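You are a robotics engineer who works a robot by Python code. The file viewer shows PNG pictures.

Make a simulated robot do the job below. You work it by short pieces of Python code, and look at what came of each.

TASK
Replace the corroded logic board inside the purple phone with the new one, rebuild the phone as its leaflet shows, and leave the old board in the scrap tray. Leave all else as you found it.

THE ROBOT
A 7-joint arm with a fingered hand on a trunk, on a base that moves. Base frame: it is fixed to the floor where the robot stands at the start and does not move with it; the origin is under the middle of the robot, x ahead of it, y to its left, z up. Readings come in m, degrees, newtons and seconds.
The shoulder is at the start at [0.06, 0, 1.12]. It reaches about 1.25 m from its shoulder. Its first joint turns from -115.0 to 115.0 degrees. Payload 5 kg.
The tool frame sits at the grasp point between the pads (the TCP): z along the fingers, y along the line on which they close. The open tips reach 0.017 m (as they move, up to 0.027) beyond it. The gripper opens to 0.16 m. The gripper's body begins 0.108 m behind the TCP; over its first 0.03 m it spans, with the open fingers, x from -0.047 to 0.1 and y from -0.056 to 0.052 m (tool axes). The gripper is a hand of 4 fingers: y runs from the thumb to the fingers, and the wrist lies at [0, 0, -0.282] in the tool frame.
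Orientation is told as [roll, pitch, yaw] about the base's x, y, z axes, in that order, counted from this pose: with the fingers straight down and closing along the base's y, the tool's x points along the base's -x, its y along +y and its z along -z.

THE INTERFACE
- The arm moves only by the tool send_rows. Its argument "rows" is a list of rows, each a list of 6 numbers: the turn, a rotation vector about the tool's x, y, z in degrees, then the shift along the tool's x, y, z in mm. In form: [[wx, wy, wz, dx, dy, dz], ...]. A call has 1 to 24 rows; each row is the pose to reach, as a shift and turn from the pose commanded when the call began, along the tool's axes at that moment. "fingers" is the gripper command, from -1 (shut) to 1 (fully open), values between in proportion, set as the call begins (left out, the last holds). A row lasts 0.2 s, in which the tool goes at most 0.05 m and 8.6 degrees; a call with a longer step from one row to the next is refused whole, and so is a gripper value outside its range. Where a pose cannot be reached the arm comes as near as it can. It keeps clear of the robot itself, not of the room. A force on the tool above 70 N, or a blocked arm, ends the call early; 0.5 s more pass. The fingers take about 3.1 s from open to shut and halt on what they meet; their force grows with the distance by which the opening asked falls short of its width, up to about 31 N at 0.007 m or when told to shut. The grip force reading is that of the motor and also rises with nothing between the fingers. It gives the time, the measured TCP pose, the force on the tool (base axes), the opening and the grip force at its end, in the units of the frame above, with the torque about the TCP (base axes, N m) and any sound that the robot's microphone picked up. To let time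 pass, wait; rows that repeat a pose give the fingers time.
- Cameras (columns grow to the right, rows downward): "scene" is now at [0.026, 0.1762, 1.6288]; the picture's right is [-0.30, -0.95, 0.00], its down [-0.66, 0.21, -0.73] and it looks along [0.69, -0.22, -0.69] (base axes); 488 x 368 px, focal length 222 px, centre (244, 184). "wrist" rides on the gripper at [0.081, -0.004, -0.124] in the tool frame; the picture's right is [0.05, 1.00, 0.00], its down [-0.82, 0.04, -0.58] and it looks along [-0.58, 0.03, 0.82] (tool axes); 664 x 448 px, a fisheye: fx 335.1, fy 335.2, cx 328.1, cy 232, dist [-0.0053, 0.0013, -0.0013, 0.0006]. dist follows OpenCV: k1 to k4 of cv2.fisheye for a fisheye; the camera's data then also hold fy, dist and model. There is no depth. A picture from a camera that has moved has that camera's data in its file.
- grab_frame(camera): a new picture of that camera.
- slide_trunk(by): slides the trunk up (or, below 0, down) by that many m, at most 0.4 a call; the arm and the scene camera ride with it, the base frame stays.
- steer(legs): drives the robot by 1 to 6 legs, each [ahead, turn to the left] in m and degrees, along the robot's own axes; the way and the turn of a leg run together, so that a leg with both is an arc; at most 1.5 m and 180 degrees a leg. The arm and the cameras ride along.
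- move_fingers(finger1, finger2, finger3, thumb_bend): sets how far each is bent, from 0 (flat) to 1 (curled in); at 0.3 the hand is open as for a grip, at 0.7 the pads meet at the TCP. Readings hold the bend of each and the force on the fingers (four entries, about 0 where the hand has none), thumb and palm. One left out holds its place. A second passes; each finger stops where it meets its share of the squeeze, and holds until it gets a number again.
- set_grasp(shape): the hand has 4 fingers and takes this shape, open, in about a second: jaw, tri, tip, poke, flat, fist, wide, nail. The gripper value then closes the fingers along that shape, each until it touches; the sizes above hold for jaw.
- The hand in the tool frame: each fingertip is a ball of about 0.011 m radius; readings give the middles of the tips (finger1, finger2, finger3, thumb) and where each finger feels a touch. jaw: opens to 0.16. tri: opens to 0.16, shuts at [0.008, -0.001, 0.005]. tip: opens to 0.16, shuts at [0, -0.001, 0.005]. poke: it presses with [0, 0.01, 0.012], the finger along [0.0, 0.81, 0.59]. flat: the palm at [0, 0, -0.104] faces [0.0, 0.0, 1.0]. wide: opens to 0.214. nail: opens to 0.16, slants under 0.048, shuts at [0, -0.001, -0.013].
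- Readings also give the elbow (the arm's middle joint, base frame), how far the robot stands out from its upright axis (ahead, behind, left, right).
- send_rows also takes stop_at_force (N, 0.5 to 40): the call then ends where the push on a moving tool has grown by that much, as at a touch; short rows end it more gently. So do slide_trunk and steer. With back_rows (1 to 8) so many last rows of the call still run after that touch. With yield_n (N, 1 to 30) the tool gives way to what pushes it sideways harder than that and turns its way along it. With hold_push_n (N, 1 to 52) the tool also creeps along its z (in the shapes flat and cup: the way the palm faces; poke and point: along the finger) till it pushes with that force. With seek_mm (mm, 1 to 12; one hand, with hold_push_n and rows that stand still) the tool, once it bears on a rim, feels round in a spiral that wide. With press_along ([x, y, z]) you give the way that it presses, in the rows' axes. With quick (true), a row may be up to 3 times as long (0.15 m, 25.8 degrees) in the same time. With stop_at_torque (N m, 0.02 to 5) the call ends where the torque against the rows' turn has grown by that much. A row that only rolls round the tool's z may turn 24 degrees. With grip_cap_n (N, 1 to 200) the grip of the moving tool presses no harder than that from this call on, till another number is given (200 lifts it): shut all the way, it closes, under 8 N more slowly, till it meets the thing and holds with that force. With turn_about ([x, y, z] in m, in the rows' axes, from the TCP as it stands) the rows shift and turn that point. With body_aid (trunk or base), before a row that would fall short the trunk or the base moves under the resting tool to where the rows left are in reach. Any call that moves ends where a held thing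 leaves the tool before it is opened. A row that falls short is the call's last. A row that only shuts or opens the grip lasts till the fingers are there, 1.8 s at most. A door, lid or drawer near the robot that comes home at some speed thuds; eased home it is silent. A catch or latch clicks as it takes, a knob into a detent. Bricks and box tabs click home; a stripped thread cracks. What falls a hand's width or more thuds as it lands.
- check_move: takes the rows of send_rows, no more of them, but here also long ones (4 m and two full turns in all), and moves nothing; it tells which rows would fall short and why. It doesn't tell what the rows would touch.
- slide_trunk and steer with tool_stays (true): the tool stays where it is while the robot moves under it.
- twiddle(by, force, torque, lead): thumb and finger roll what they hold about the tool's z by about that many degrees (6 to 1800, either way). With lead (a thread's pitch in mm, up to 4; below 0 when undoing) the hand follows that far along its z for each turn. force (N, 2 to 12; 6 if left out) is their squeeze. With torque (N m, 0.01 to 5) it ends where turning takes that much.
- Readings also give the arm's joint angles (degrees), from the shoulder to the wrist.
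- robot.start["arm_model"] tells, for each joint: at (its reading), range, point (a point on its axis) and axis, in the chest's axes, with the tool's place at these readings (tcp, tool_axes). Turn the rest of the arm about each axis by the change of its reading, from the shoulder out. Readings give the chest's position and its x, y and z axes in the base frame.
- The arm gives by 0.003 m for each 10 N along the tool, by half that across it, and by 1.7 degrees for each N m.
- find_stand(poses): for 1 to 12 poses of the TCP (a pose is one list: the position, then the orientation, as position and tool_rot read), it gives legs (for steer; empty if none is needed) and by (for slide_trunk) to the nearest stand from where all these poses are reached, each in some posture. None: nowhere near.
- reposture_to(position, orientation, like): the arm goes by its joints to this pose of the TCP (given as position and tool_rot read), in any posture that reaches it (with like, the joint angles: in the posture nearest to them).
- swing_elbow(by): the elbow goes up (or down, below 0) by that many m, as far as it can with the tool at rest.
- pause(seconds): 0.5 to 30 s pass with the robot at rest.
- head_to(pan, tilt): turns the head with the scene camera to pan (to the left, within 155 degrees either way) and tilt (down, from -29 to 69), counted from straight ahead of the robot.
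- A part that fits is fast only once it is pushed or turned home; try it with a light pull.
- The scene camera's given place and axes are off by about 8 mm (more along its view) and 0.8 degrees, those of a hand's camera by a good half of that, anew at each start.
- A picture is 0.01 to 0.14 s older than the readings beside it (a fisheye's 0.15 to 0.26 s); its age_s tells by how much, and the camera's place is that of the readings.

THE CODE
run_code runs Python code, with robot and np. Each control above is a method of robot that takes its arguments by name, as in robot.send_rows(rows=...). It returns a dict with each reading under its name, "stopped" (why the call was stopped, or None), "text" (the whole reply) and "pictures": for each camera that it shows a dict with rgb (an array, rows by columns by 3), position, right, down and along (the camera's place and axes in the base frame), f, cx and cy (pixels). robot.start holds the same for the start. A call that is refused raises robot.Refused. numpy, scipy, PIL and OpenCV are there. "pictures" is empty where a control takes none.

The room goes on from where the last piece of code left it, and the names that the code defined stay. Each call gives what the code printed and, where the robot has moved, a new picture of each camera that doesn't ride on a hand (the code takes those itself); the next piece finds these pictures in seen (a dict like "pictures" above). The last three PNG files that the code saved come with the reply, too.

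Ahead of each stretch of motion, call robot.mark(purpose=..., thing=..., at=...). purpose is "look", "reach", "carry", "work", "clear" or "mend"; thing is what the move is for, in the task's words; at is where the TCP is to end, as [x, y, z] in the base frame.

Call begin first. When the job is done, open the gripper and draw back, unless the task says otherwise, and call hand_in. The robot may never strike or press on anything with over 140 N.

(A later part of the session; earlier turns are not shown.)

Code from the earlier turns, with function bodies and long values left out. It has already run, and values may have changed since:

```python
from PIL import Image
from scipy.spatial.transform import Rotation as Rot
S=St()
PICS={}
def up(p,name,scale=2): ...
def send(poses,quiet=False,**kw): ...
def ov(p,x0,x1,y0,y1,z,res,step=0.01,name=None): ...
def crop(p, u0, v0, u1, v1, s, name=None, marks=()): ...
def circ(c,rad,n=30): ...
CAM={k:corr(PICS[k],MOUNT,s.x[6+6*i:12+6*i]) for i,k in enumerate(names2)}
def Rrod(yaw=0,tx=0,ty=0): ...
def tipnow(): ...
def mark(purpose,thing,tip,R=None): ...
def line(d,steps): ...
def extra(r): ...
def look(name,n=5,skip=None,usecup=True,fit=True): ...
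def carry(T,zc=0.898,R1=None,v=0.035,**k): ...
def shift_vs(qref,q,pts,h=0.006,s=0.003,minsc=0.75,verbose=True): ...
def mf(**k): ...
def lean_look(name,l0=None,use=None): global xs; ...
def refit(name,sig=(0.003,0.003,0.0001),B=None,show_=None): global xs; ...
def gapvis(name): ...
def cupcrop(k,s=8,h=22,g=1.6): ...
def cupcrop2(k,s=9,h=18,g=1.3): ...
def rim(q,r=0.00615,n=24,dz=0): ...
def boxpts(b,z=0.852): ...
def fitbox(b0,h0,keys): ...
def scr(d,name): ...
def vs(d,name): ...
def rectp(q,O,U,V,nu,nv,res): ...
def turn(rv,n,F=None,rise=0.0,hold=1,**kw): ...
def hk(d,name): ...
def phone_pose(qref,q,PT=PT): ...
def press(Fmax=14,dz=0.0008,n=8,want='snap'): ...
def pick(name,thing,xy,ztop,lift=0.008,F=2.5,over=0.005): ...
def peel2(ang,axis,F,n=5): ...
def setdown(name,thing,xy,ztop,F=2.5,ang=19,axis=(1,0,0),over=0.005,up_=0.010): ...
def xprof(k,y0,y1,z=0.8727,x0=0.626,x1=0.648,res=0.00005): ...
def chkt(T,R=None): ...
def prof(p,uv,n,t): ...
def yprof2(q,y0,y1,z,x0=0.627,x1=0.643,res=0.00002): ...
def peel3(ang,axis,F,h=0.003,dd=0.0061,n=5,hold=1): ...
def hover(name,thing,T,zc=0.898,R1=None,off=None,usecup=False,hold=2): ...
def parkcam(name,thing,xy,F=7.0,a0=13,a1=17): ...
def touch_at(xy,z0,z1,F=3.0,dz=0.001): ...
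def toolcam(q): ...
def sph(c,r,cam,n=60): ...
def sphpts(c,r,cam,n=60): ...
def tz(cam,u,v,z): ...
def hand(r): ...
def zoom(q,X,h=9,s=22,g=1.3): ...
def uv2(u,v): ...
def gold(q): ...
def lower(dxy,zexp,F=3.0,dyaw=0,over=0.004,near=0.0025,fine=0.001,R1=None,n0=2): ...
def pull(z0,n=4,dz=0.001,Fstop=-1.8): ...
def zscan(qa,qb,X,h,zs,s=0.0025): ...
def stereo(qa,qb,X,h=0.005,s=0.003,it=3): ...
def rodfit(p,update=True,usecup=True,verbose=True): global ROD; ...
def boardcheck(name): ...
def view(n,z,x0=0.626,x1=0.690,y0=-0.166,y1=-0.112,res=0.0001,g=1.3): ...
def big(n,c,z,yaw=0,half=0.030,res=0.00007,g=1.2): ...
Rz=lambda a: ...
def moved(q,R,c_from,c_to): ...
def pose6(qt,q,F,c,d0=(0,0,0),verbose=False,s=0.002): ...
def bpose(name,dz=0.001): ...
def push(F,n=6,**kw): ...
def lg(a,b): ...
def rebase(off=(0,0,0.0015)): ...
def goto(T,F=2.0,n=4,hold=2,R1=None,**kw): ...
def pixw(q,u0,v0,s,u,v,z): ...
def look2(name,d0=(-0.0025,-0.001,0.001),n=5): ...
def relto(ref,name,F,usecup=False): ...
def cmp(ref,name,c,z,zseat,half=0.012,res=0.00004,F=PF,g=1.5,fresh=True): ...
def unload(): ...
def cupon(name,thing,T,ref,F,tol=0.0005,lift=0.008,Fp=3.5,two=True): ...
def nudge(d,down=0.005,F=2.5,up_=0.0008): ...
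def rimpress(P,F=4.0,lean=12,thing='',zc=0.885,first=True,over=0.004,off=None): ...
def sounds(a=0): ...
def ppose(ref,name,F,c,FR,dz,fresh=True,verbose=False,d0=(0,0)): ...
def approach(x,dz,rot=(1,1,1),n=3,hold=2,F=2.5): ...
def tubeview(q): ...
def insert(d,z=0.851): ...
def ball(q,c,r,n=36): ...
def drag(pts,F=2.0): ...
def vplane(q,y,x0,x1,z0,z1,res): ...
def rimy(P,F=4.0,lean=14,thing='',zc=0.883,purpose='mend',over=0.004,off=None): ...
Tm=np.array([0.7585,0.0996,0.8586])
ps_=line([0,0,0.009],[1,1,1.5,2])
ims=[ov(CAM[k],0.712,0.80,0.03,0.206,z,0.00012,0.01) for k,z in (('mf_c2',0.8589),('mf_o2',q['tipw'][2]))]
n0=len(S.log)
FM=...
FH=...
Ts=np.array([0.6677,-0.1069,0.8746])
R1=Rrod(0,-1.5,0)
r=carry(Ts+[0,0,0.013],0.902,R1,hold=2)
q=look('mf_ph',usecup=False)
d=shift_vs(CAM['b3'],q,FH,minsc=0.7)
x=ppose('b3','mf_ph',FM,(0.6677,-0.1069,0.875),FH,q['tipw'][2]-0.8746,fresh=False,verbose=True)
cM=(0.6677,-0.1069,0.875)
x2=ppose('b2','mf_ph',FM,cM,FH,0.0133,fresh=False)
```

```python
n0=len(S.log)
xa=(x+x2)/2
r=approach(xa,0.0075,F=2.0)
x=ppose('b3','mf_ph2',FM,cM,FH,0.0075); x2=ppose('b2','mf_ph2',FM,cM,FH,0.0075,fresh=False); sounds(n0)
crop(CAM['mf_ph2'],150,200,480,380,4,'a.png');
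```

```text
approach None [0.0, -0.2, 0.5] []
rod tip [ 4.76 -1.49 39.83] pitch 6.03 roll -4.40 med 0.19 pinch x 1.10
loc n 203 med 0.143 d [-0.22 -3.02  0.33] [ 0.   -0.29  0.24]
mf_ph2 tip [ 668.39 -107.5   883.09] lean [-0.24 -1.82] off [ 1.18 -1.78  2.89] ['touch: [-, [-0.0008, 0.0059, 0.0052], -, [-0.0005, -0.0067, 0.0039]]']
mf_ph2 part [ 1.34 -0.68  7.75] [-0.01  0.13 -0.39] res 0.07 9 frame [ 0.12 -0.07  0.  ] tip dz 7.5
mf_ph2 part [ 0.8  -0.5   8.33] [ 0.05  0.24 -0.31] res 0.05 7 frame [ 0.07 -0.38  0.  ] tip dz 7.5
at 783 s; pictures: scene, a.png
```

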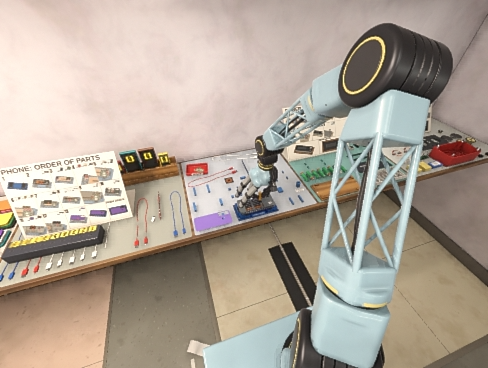

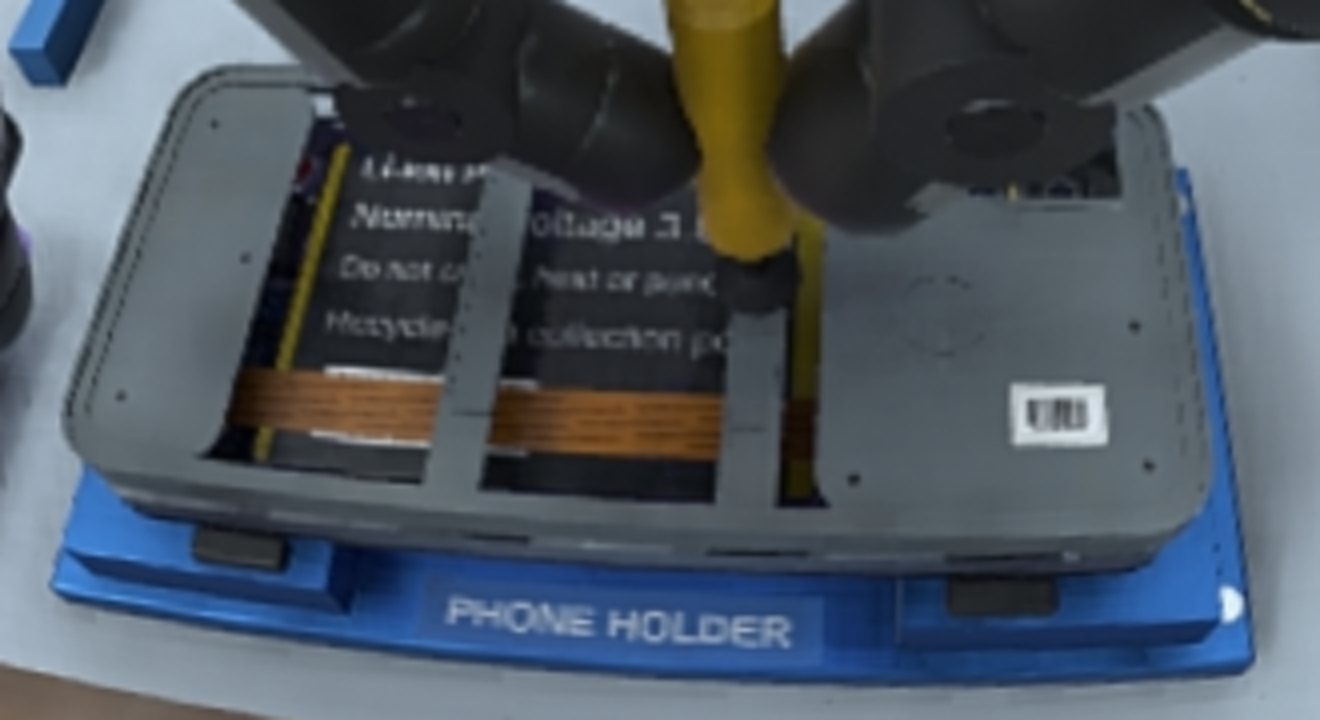

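```python
n0=len(S.log)
xa=(x+x2)/2; xa[:2]*=0.85; xa[3:]*=0.8
r=approach(xa,0.0055,F=2.0,n=3,hold=1)
x=ppose('b3','mf_ph3',FM,cM,FH,0.0055); x2=ppose('b2','mf_ph3',FM,cM,FH,0.0055,fresh=False); sounds(n0)
crop(CAM['mf_ph3'],150,200,480,380,4,'a.png');
```

```text
approach None [0.3, -0.4, -1.0] []
rod tip [ 4.83 -1.54 39.76] pitch 6.15 roll -4.48 med 0.14 pinch x 1.10
loc n 203 med 0.132 d [-0.3  -3.46  0.11] [-0.07 -0.23  0.15]
mf_ph3 tip [ 666.94 -106.63  880.46] lean [-0.39 -1.9 ] off [ 0.71 -1.35  2.75] ['touch: [-, [-0.0003, 0.006, 0.0047], -, [-0.0001, -0.0071, 0.0041]]']
mf_ph3 part [-0.67  0.17  5.29] [ 0.29  0.28 -0.28] res 0.06 9 frame [0.62 0.14 0.  ] tip dz 5.5
mf_ph3 part [-0.81  0.17  5.64] [ 0.06  0.22 -0.38] res 0.04 7 frame [ 0.34 -0.1   0.  ] tip dz 5.5
at 784 s; pictures: scene, a.png
```

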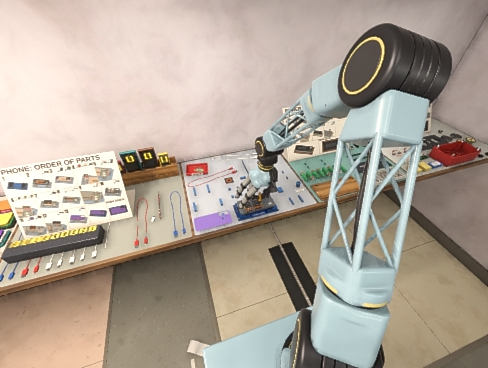

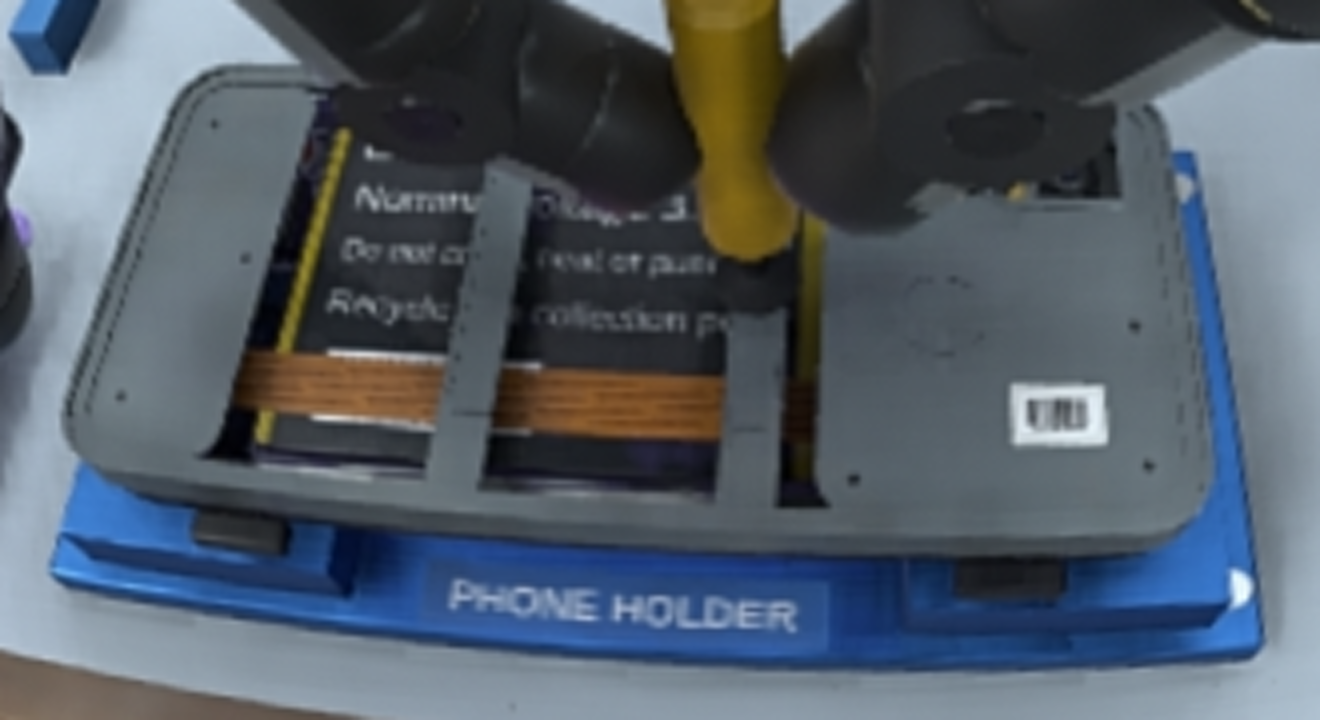

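```python
n0=len(S.log)
r=lower((0.0004,-0.0001),0.875,F=2.0,dyaw=0.25,near=0.003,n0=1,over=0.003)
x=ppose('b3','mf_p',FM,cM,FH,None); x2=ppose('b2','mf_p',FM,cM,FH,x[2],fresh=False); sounds(n0)
crop(CAM['mf_p'],150,200,480,380,4,'a.png');
```

```text
lower: stopped in row 6:  of 7 tip [ 666.6 -105.4  873.3] F [-0.8, -0.5, 1.2] 30.9 []
rod tip [ 5.22 -1.48 39.75] pitch 6.80 roll -4.44 med 0.11 pinch x 1.10
loc n 217 med 0.15 d [-0.11 -2.46  0.25] [ 0.12 -0.26  0.31]
mf_p tip [ 667.8  -106.6   875.64] lean [-0.52 -2.02] off [ 1.57 -1.29  2.34] ['touch: [-, [0.0005, 0.0059, 0.0046], -, [-0.0004, -0.0073, 0.003]]']
mf_p part [0.4  0.24 0.84] [0.27 0.29 0.15] res 0.1 11 frame [0.21 0.14 0.  ] tip dz 1.19
mf_p part [0.24 0.32 1.17] [0.04 0.16 0.05] res 0.07 9 frame [-0.02 -0.17  0.  ] tip dz 0.84
at 785 s; pictures: scene, a.png
```

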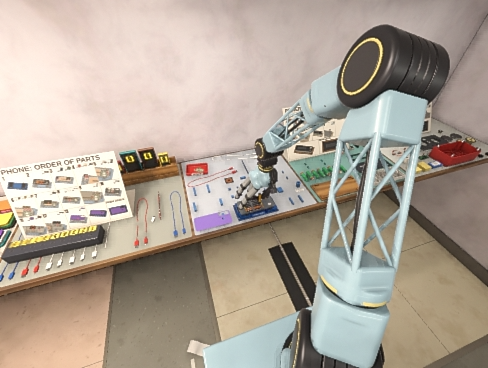

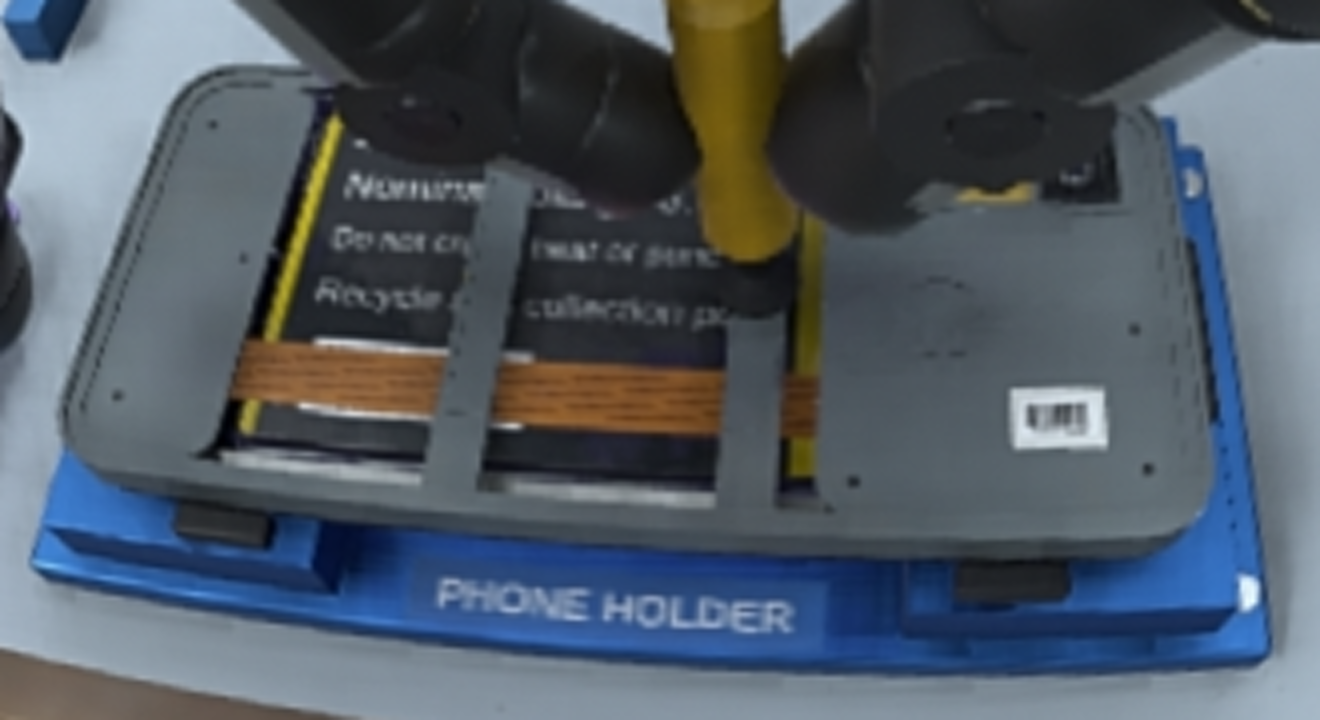

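```python
n0=len(S.log)
mark('work','midframe',tipnow()+S.off,Rrod(0,0,-19))
r=peel2(19,(0,-1,0),3.5)
q=look('mf_q',fit=False); up(q,'a.png',2)
x=ppose('b2','mf_q',FM,cM,FH,0,fresh=False); sounds(n0)
```

```text
peel: tip [ 666.6 -105.3  873.4] F [-1.4, 0.8, 4.5] Tq [0.04, -0.01, 0.03] grip 31.0 ['heard: snap']
loc n 152 med 0.119 d [ 0.45 -2.38  0.81] [-0.06 -0.18  0.41]
mf_q tip [ 668.42 -107.02  876.34] lean [17.97 -1.98] off [ 1.78 -1.76  2.9 ] ['touch: [-, [0.0005, 0.0062, 0.0031], -, [-0.0002, -0.0061, 0.0034]]']
mf_q part [ 0.32  0.76 -0.16] [0.04 0.29 0.11] res 0.08 9 frame [-0.51 -1.15  0.  ] tip dz 0
481 787.0 ['heard: snap']
at 787 s; pictures: scene, a.png
```

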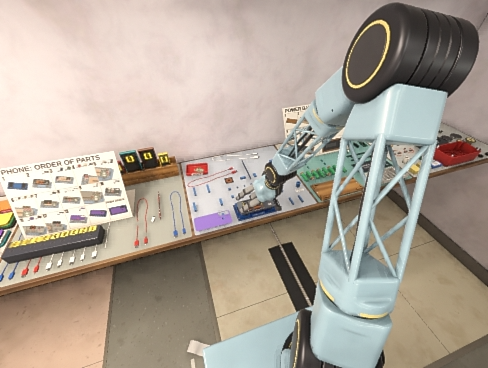

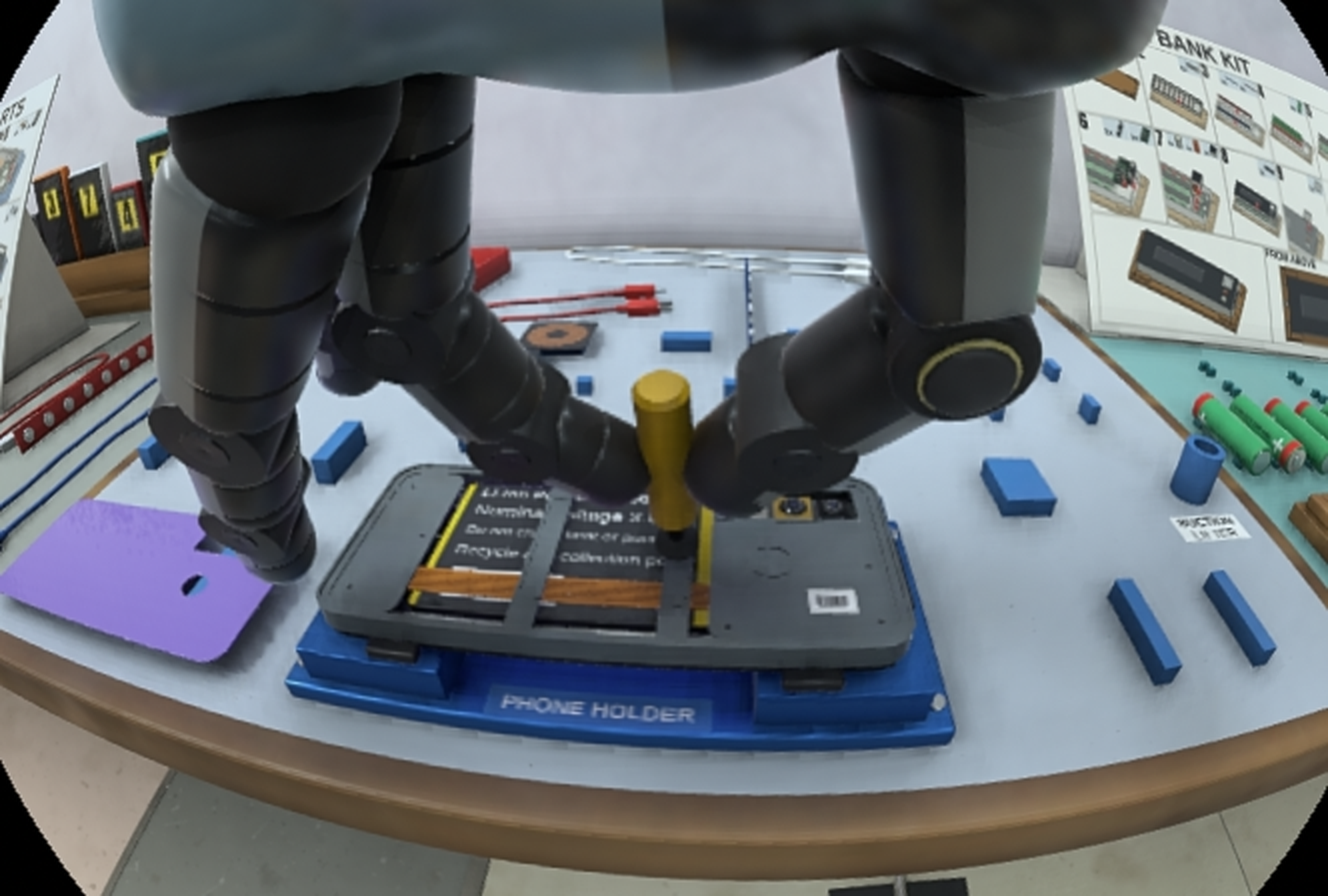

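```python
n0=len(S.log)
unload()
R1=Rrod(0,0,0); Tk=np.array([0.8868,-0.0221,0.8537])
mark('reach','charging coil',Tk,R1)
S.off=np.array([-0.0003,-0.001,0.0012])
r=carry(Tk+[0,0,0.006],0.893,R1,hold=2); print(r['force'],r['stopped'],extra(r))
q=look('co_h'); up(q,'a.png',2)
ims=[ov(CAM[k],0.860,0.914,-0.049,0.005,0.8537,0.0001,0.005) for k in ('coil_p','coil_r','co_h')]
ims2=[ov(CAM[k],0.640,0.694,-0.115,-0.061,0.877,0.0001,0.005) for k in ('coil_c','coil_h' if 'coil_h' in CAM else 'lens_c','lens_c')]
Image.fromarray(np.clip(np.vstack([np.hstack(ims),np.hstack(ims2)])*1.3,0,255).astype(np.uint8)).save('b.png'); sounds(n0)
print([k for k in CAM][:70])
```

```text
[0.1, 0.5, 0.6] None []
rod tip [ 5.56 -1.54 38.55] pitch 7.61 roll -4.58 med 0.38 pinch x 1.10
loc n 191 med 0.121 d [-1.13 -1.05  1.27] [-0.1  -0.04  0.21]
co_h tip [887.54 -21.63 862.05] lean [-0.53  0.01] off [ 0.91 -0.38  2.41] ['touch: [-, [0.0005, 0.006, 0.004], -, [0.0006, -0.0072, 0.004]]']
['w0', 'leaf1', 'leaf2', 'leaf3', 'm1', 'm2', 'm3', 'l1', 'l2', 'l6', 'c1', 'c2', 'c3', 'c4', 'c5', 'c6', 't6', 'c7', 'c8', 'l4', 'l5', 'l7', 'd1', 'lens_c', 'lens_o', 'lens_h', 'lens_p', 'lens_r', 'lens_r1', 'coil_h', 'coil_c0', 'g1', 'coil_c', 'coil_o', 'coil_p', 'coil_r', 'sens_h', 'sens_h2', 'sens_c', 'sens_o', 'sens_p', 'sens_r', 'x1', 'x2', 'x3', 'x4', 'x5', 'x6', 'x7', 'x8', 's1', 's2', 's3', 's4', 's5', 's6', 's7', 's8', 'y0', 'y1', 'y2', 'y3', 'y4', 'y5', 'z0', 'z1', 'z2', 'z3', 'h1', 'h2']
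at 790 s; pictures: scene, a.png, b.png
```

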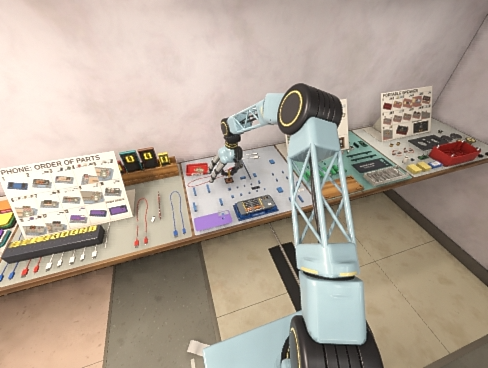

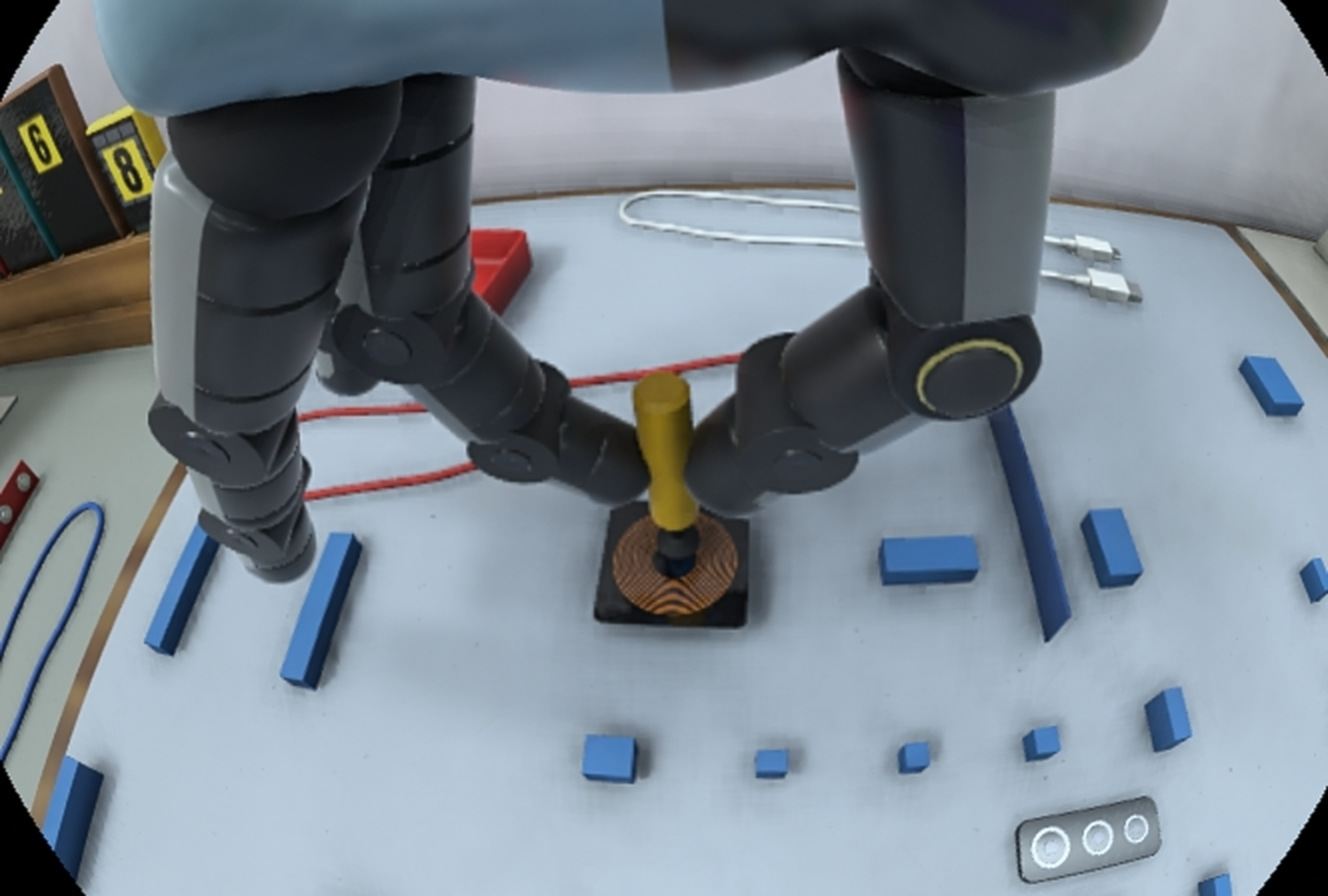

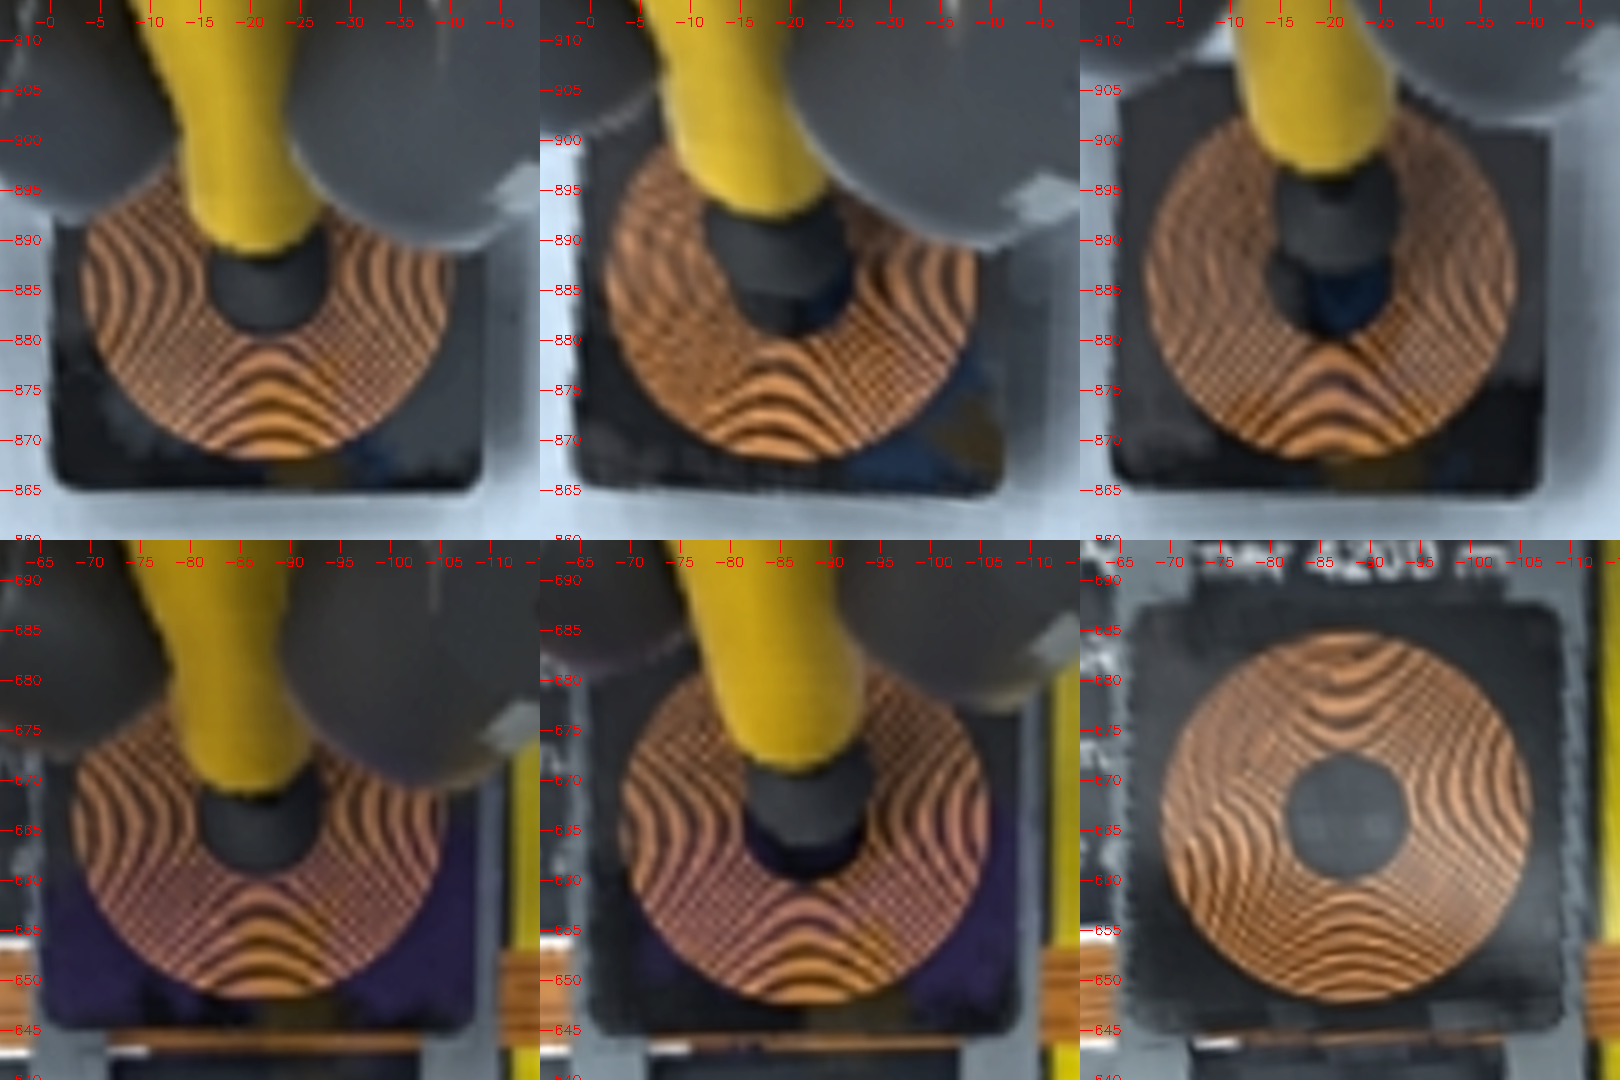

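```python
ROD=PICS['mf_p']['rod'].copy()
q=look('co_h',usecup=False)
print(np.round(PICS['mf_p']['tip']*1000,2))
crop(q,300,175,380,295,8,'a.png',marks=[circ(q['tipw'],0.0061,24)]);
```

```text
rod tip [ 6.47 -1.61 38.61] pitch 9.15 roll -4.76 med 0.15 pinch x 1.10
loc n 192 med 0.125 d [-1.16 -1.07  1.26] [-0.1  -0.05  0.22]
co_h tip [886.64 -21.7  861.88] lean [-2.02 -0.17] off [ 0.91 -0.38  2.41] ['touch: [-, [0.0005, 0.006, 0.004], -, [0.0006, -0.0072, 0.004]]']
[ 5.22 -1.48 39.75]
at 790 s; pictures: a.png
```

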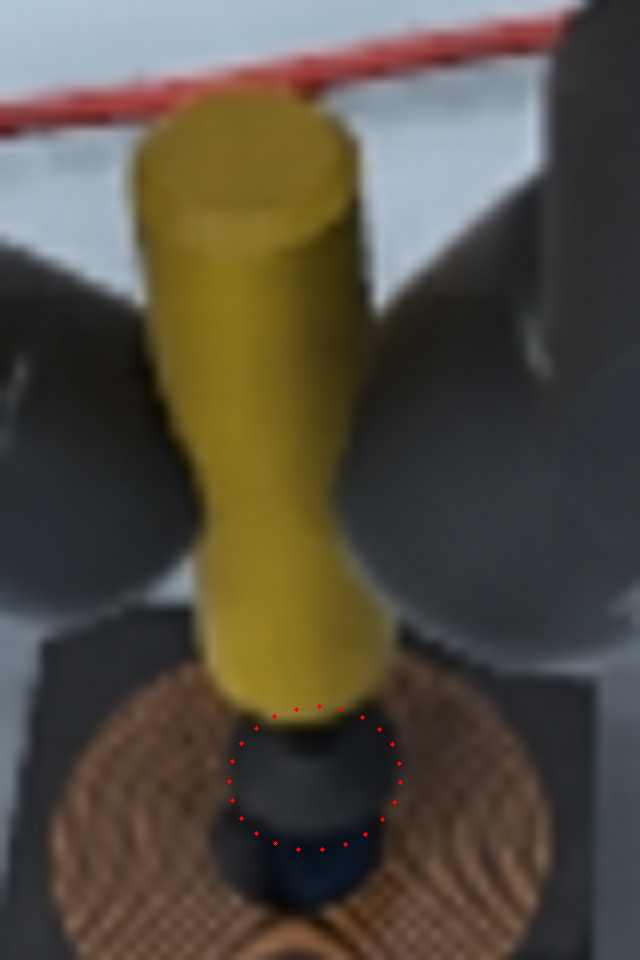

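```python
ims=[crop(CAM[k],300,175,380,295,7,marks=[circ(CAM[k]['tipw'],0.0061,24)]) for k in ('mf_o','ph_chk','co_h')]
Image.fromarray(np.clip(np.hstack(ims)*1.6,0,255).astype(np.uint8)).save('a.png')
print(np.round(PICS['mf_o']['rod']*1000,2),np.round(ROD*1000,2))
```

```text
[ -1.65   3.21 -21.65 103.33 -75.25   6.15  46.79  62.04   6.13] [ -3.28   3.46 -22.45 159.7  -83.09   6.15  46.79  62.04   6.13]
at 790 s; pictures: a.png
```

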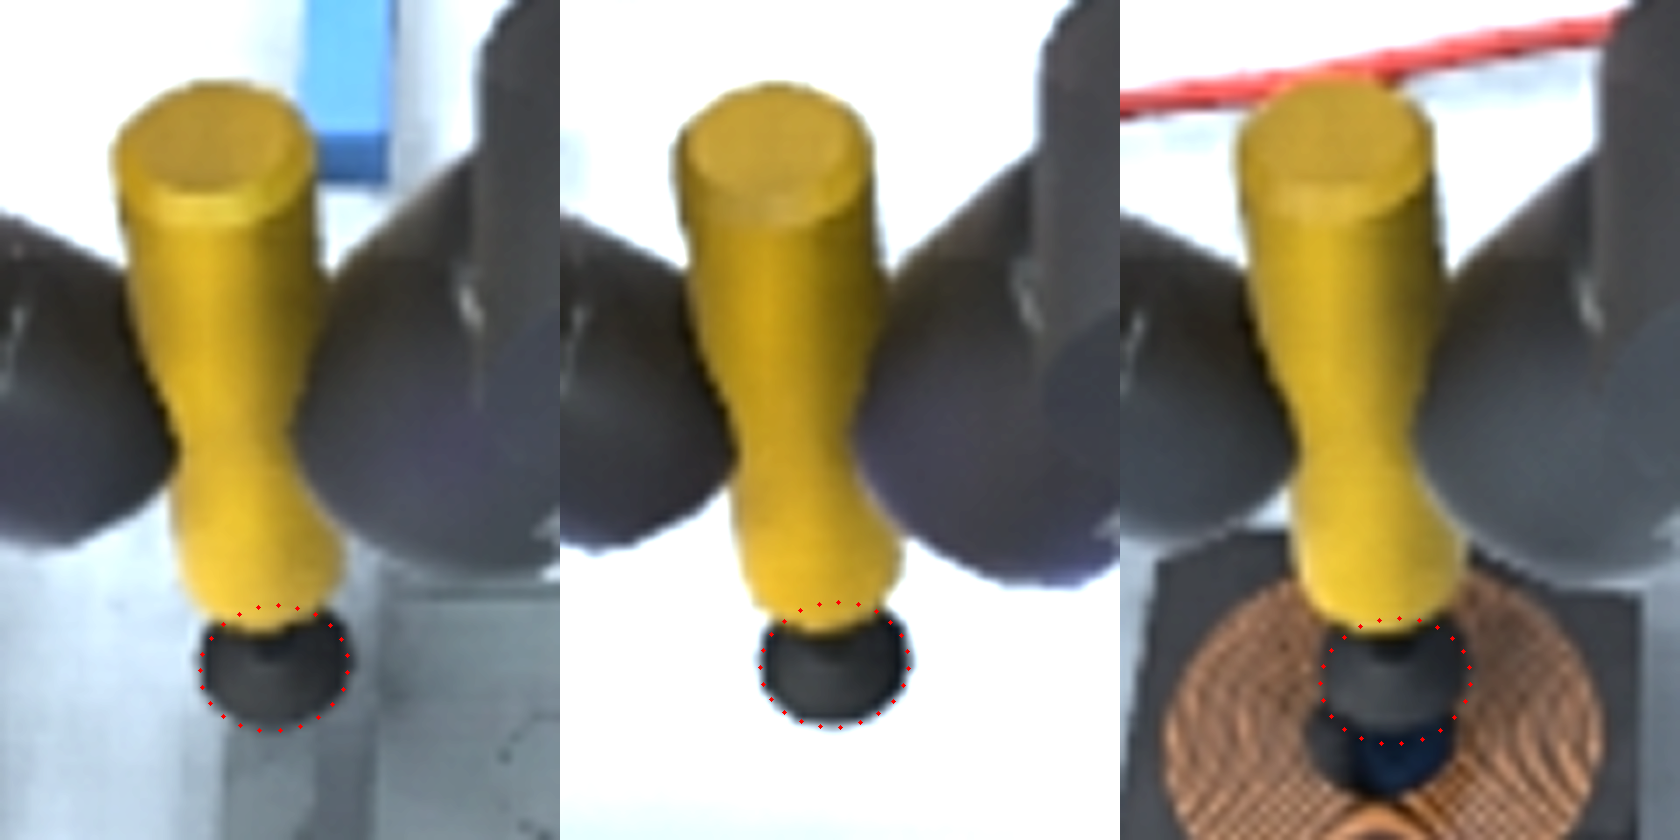

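```python
n0=len(S.log)
def userod(k):
    global ROD
    ROD=PICS[k]['rod'].copy(); S.tip=PICS[k]['tip'].copy(); S.ax=PICS[k]['ax'].copy()
userod('mf_o')
q=look('co_h',fit=False)
Tk=np.array([0.8865,-0.0202,0.8535])
mark('work','charging coil',Tk+[0,0,0.008])
d=Tk-q['tipw']; print(d*1000)
r=lower(d[:2],Tk[2],F=4.5,near=0.001,n0=2,over=0.005)
q=look('co_c',fit=False)
ps_=line([0,0,0.009],[1,1,1.5,2]); r=send(ps_+[ps_[-1]],quiet=True); print(r['force'],extra(r))
q=look('co_o',fit=False)
ims=[ov(CAM[k],0.860,0.914,-0.049,0.005,z,0.0001,0.005) for k,z in (('co_c',0.8535),('co_o',q['tipw'][2]))]
Image.fromarray(np.clip(np.hstack(ims)*1.3,0,255).astype(np.uint8)).save('b.png'); sounds(n0)
```

```text
loc n 191 med 0.124 d [-1.18 -1.08  1.25] [-0.1  -0.06  0.22]
co_h tip [888.54 -21.42 860.85] lean [1.14 0.27] off [ 0.9  -0.38  2.42] ['touch: [-, [0.0005, 0.006, 0.004], -, [0.0006, -0.0072, 0.004]]']
[-2.035   1.2173 -7.349 ]
lower: stopped in row 9:  of 9 tip [885.6 -19.8 850.2] F [0.0, -0.5, 1.7] 31.1 []
loc n 197 med 0.134 d [-1.02 -1.41  1.84] [-0.09 -0.14  0.18]
co_c tip [885.89 -20.5  852.62] lean [1.24 0.24] off [ 0.29 -0.68  2.37] ['touch: [-, [-0.0002, 0.0061, 0.005], -, [-0.0002, -0.0076, 0.0038]]']
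[0.3, 0.3, -0.4] []
loc n 192 med 0.141 d [-1.72 -0.98 -0.46] [-0.06 -0.22  0.21]
co_o tip [886.18 -20.27 859.66] lean [1.31 0.25] off [ 0.58 -0.45  0.41] ['touch: [-, [-0.0004, 0.006, 0.0052], -, [-0.0002, -0.0068, 0.0034]]']
at 793 s; pictures: scene, b.png
```

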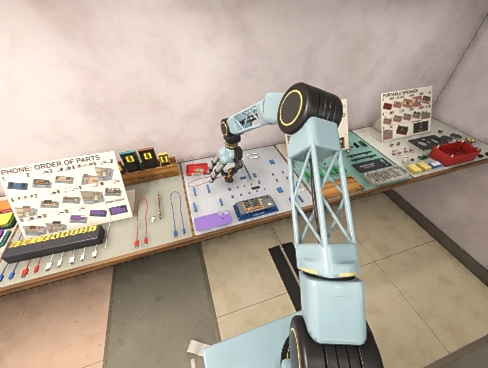

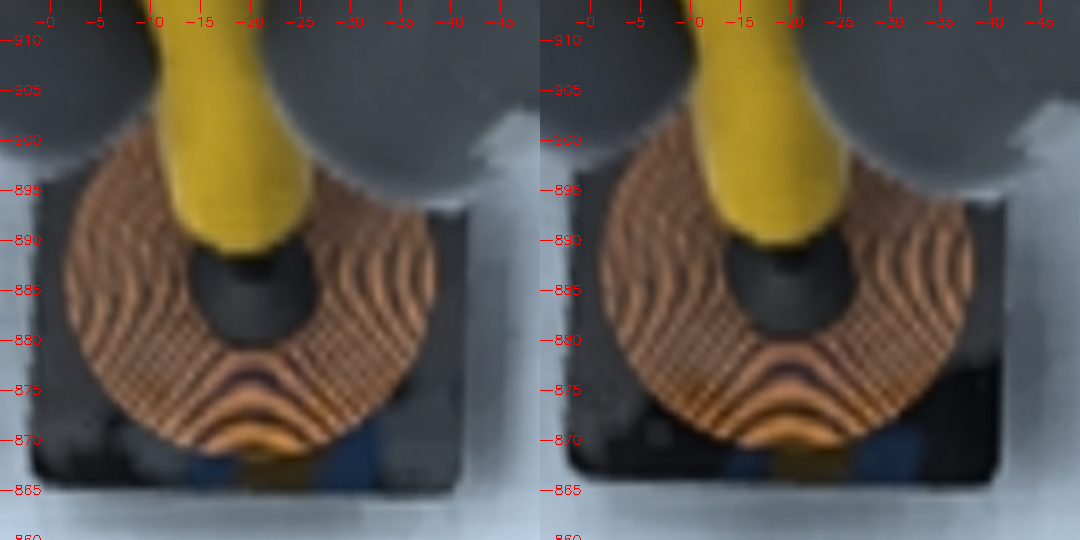

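```python
n0=len(S.log)
Ts=np.array([0.6662,-0.0878,0.8762]); R1=Rot.from_euler('z',0.9,degrees=True).as_matrix()@S.R
mark('carry','charging coil',Ts,R1)
S.p=S.p+[0,0,-0.002]; S.off=np.array([0.0008,-0.0018,0.002])
r=carry(Ts+[0,0,0.0045],0.893,R1,hold=2); print(r['force'],r['stopped'],extra(r))
q=look('co_ph',fit=False)
FM2=[f_ for i,f_ in enumerate(FM) if i<7]
for ref in ('coil_h','coil_c'):
    d=shift_vs(CAM[ref],q,FM2,minsc=0.7,verbose=True); print(ref,d*1000)
qf,t=cmp('coil_h','co_ph',(0.6665,-0.0875),0.8765,0.8762,half=(0.027,0.027),res=0.00007,F=FM2,g=1.5,fresh=False); sounds(n0)
print(CAM['coil_h']['tipw'],CAM['coil_c0']['tipw'])
```

```text
[-0.1, 0.5, -0.7] None []
loc n 250 med 0.165 d [ 0.31 -1.68  0.57] [-0.13 -0.21  0.28]
co_ph tip [666.98 -86.89 884.29] lean [0.83 0.51] off [ 1.58 -0.89  5.59] ['touch: [-, [-0.0001, 0.0062, 0.0055], -, [-0.0002, -0.0074, 0.0044]]']
    [ 646.5 -149.3  875. ] [ 0.12 -0.02] 0.97
    [ 636.5 -121.3  875. ] [0.23 0.07] 0.97
    [ 638.4 -161.   875. ] [ 0.23 -0.06] 0.98
    [ 660.5 -161.   875. ] [0.23 0.18] 0.96
    [666.5 -28.  875. ] [ 0.12 -0.01] 0.88
    [692.7 -14.  875. ] [ 0.2  -0.13] 0.97
    [640.6 -14.  875. ] [0.37 0.18] 0.89
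coil_h [ 0.2276 -0.0117  0.    ]
    [ 646.5 -149.3  875. ] [0.23 0.03] 0.97
    [ 636.5 -121.3  875. ] [ 0.34 -0.01] 0.98
    [ 638.4 -161.   875. ] [ 0.21 -0.02] 0.98
    [ 660.5 -161.   875. ] [0.19 0.1 ] 0.97
    [666.5 -28.  875. ] [ 0.06 -0.13] 0.67
    [692.7 -14.  875. ] [ 3.  -1.6] -1.0
    [640.6 -14.  875. ] [ 0.3  -0.05] 0.93
coil_c [ 0.2341 -0.0065  0.    ]
   in frame of coil_h [666.75 -86.88 884.29] d [ 0.23 -0.01  0.  ]
[ 0.6672 -0.0885  0.8826] [ 0.6667 -0.0878  0.8765]
at 796 s; pictures: scene, a.png
```

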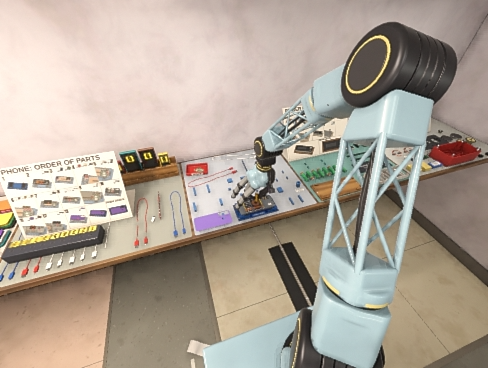

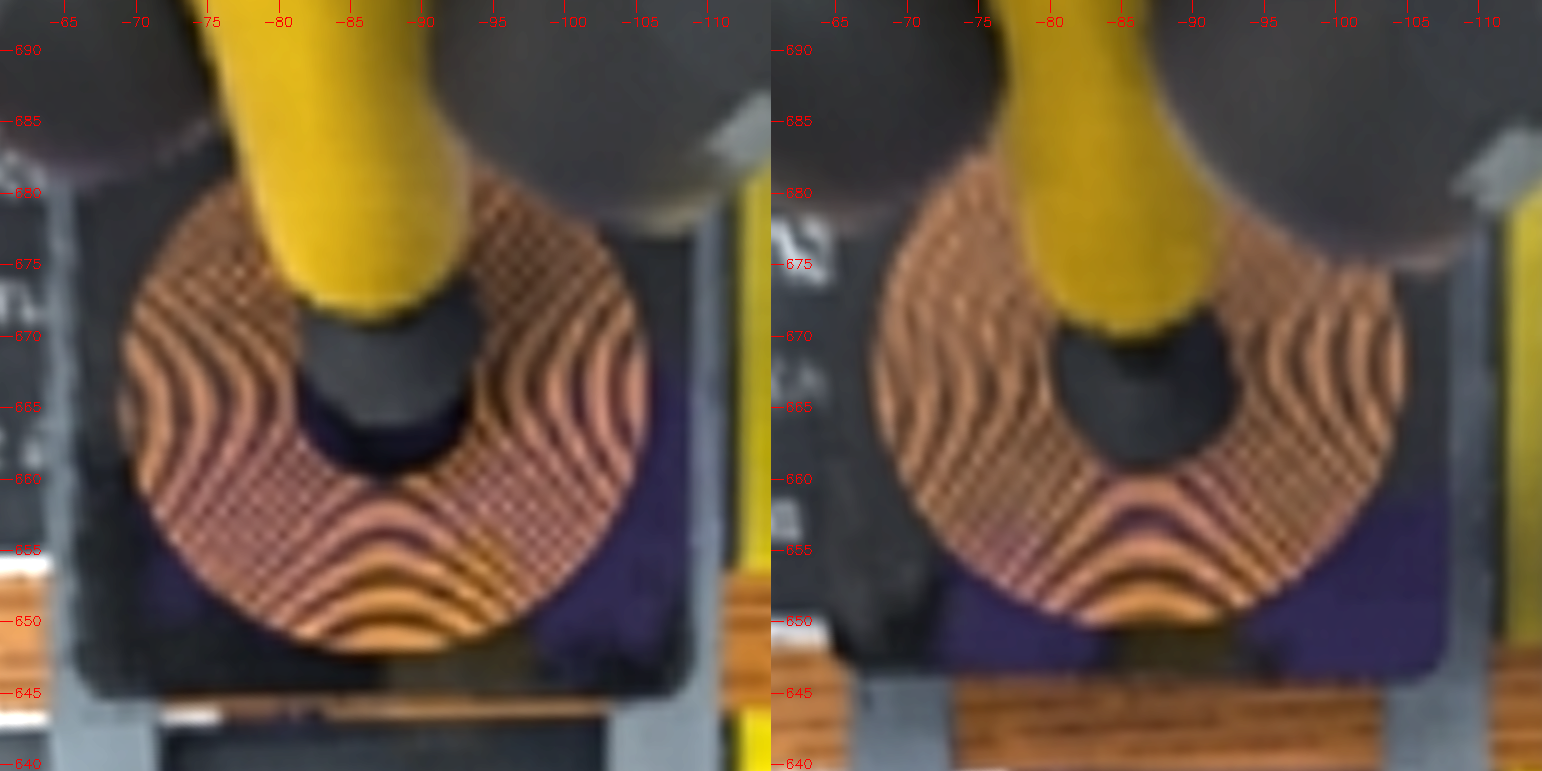

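```python
n0=len(S.log)
R1=Rot.from_euler('y',-2.8,degrees=True).as_matrix()@S.R
r=goto(q['tipw']*[1,1,0]+[-0.0008,-0.001,0.879],F=2.0,n=3,hold=1,R1=R1)
q=look('co_ph2',fit=False)
qf,t=cmp('coil_h','co_ph2',(0.6665,-0.0875),0.8765,0.8762,half=(0.027,0.027),res=0.00007,F=FM2,g=1.5,fresh=False); sounds(n0)
```

```text
pos [0.665, -0.0877, 0.9143] F [-0.4, -0.1, -0.3] w 0.0106 grip 30.8 ff [0.0, 27.8, 0.1, 0.0, 27.7, 0.1] tips [-0.0005, 0.0135, 0.0059] [0.0004, -0.0155, 0.0031] ['touch: [-, [0.0004, 0.0059, 0.0049], -, [0.0008, -0.0073, 0.0042]]'] None
loc n 252 med 0.168 d [ 0.73 -2.65  1.37] [-0.07 -0.18  0.23]
co_ph2 tip [666.83 -88.34 877.19] lean [3.93 0.18] off [ 2.23 -1.34  3.78] ['touch: [-, [0.0004, 0.0059, 0.0049], -, [0.0008, -0.0073, 0.0042]]']
   in frame of coil_h [666.67 -88.18 877.19] d [ 0.17 -0.16  0.  ]
at 797 s; pictures: scene, a.png
```

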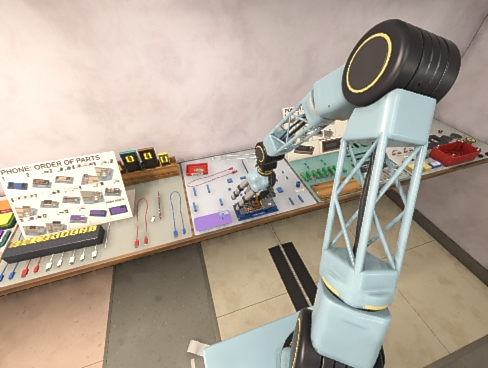

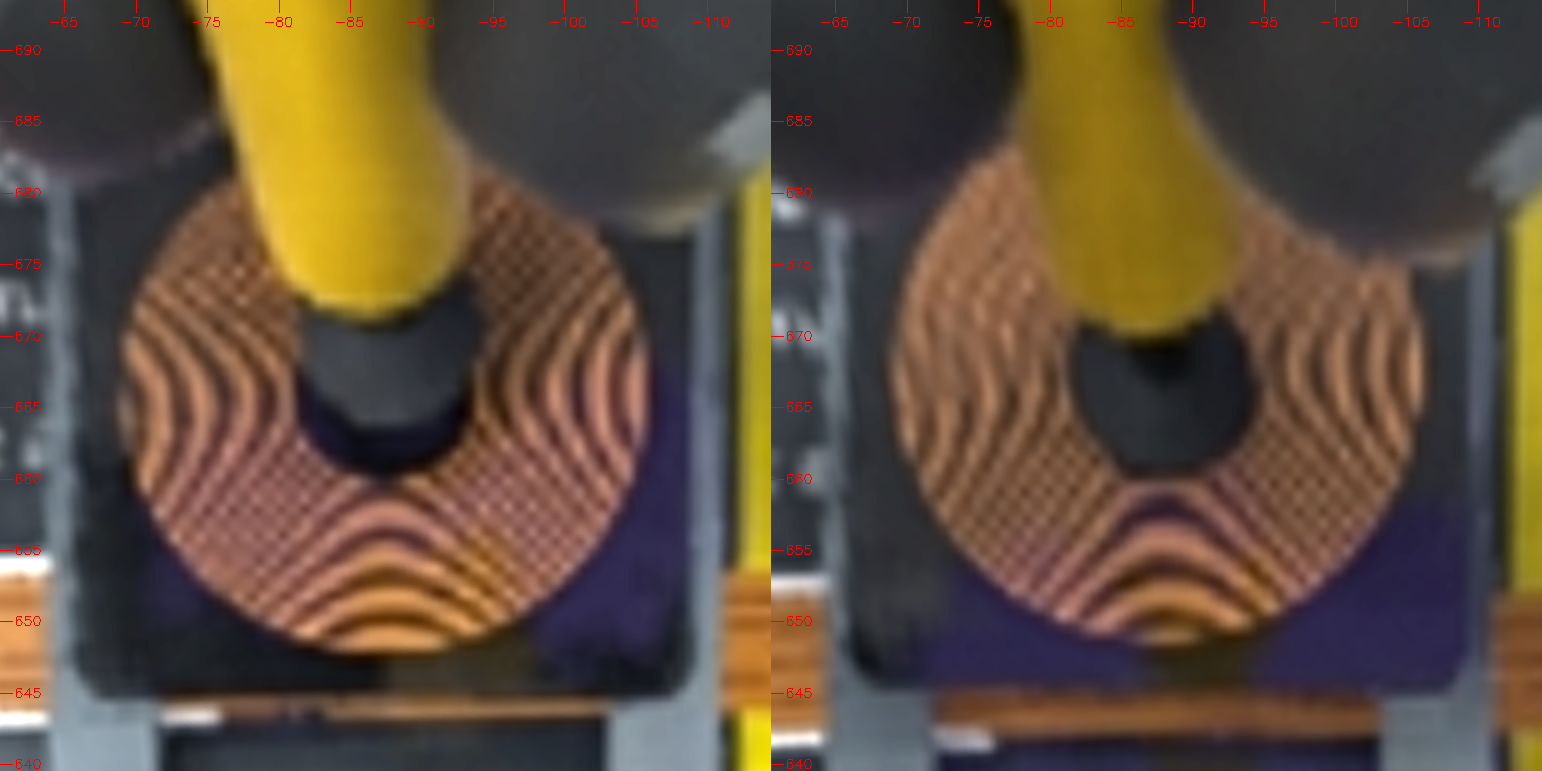

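```python
n0=len(S.log)
r=lower((-0.0006,0.0002),0.876,F=1.5,near=0.0008,n0=1,over=0.003,fine=0.0006)
q=look('co_p',fit=False)
qf,t=cmp('coil_h','co_p',(0.6665,-0.0875),0.8765,0.8762,half=(0.027,0.027),res=0.00007,F=FM2,g=1.5,fresh=False); sounds(n0)
```

```text
lower: stopped in row 5:  of 8 tip [664.  -86.8 873.9] F [0.1, 0.0, 0.6] 30.9 []
loc n 250 med 0.119 d [ 0.57 -1.83  1.75] [ 0.04 -0.09  0.16]
co_p tip [666.2  -87.83 875.7 ] lean [3.9  0.14] off [ 2.2  -1.03  1.8 ] ['touch: [-, [-0.0003, 0.0067, 0.0049], -, [0.0007, -0.0067, 0.0042]]']
   in frame of coil_h [665.87 -87.91 875.7 ] d [0.33 0.08 0.  ]
at 799 s; pictures: scene, a.png
```

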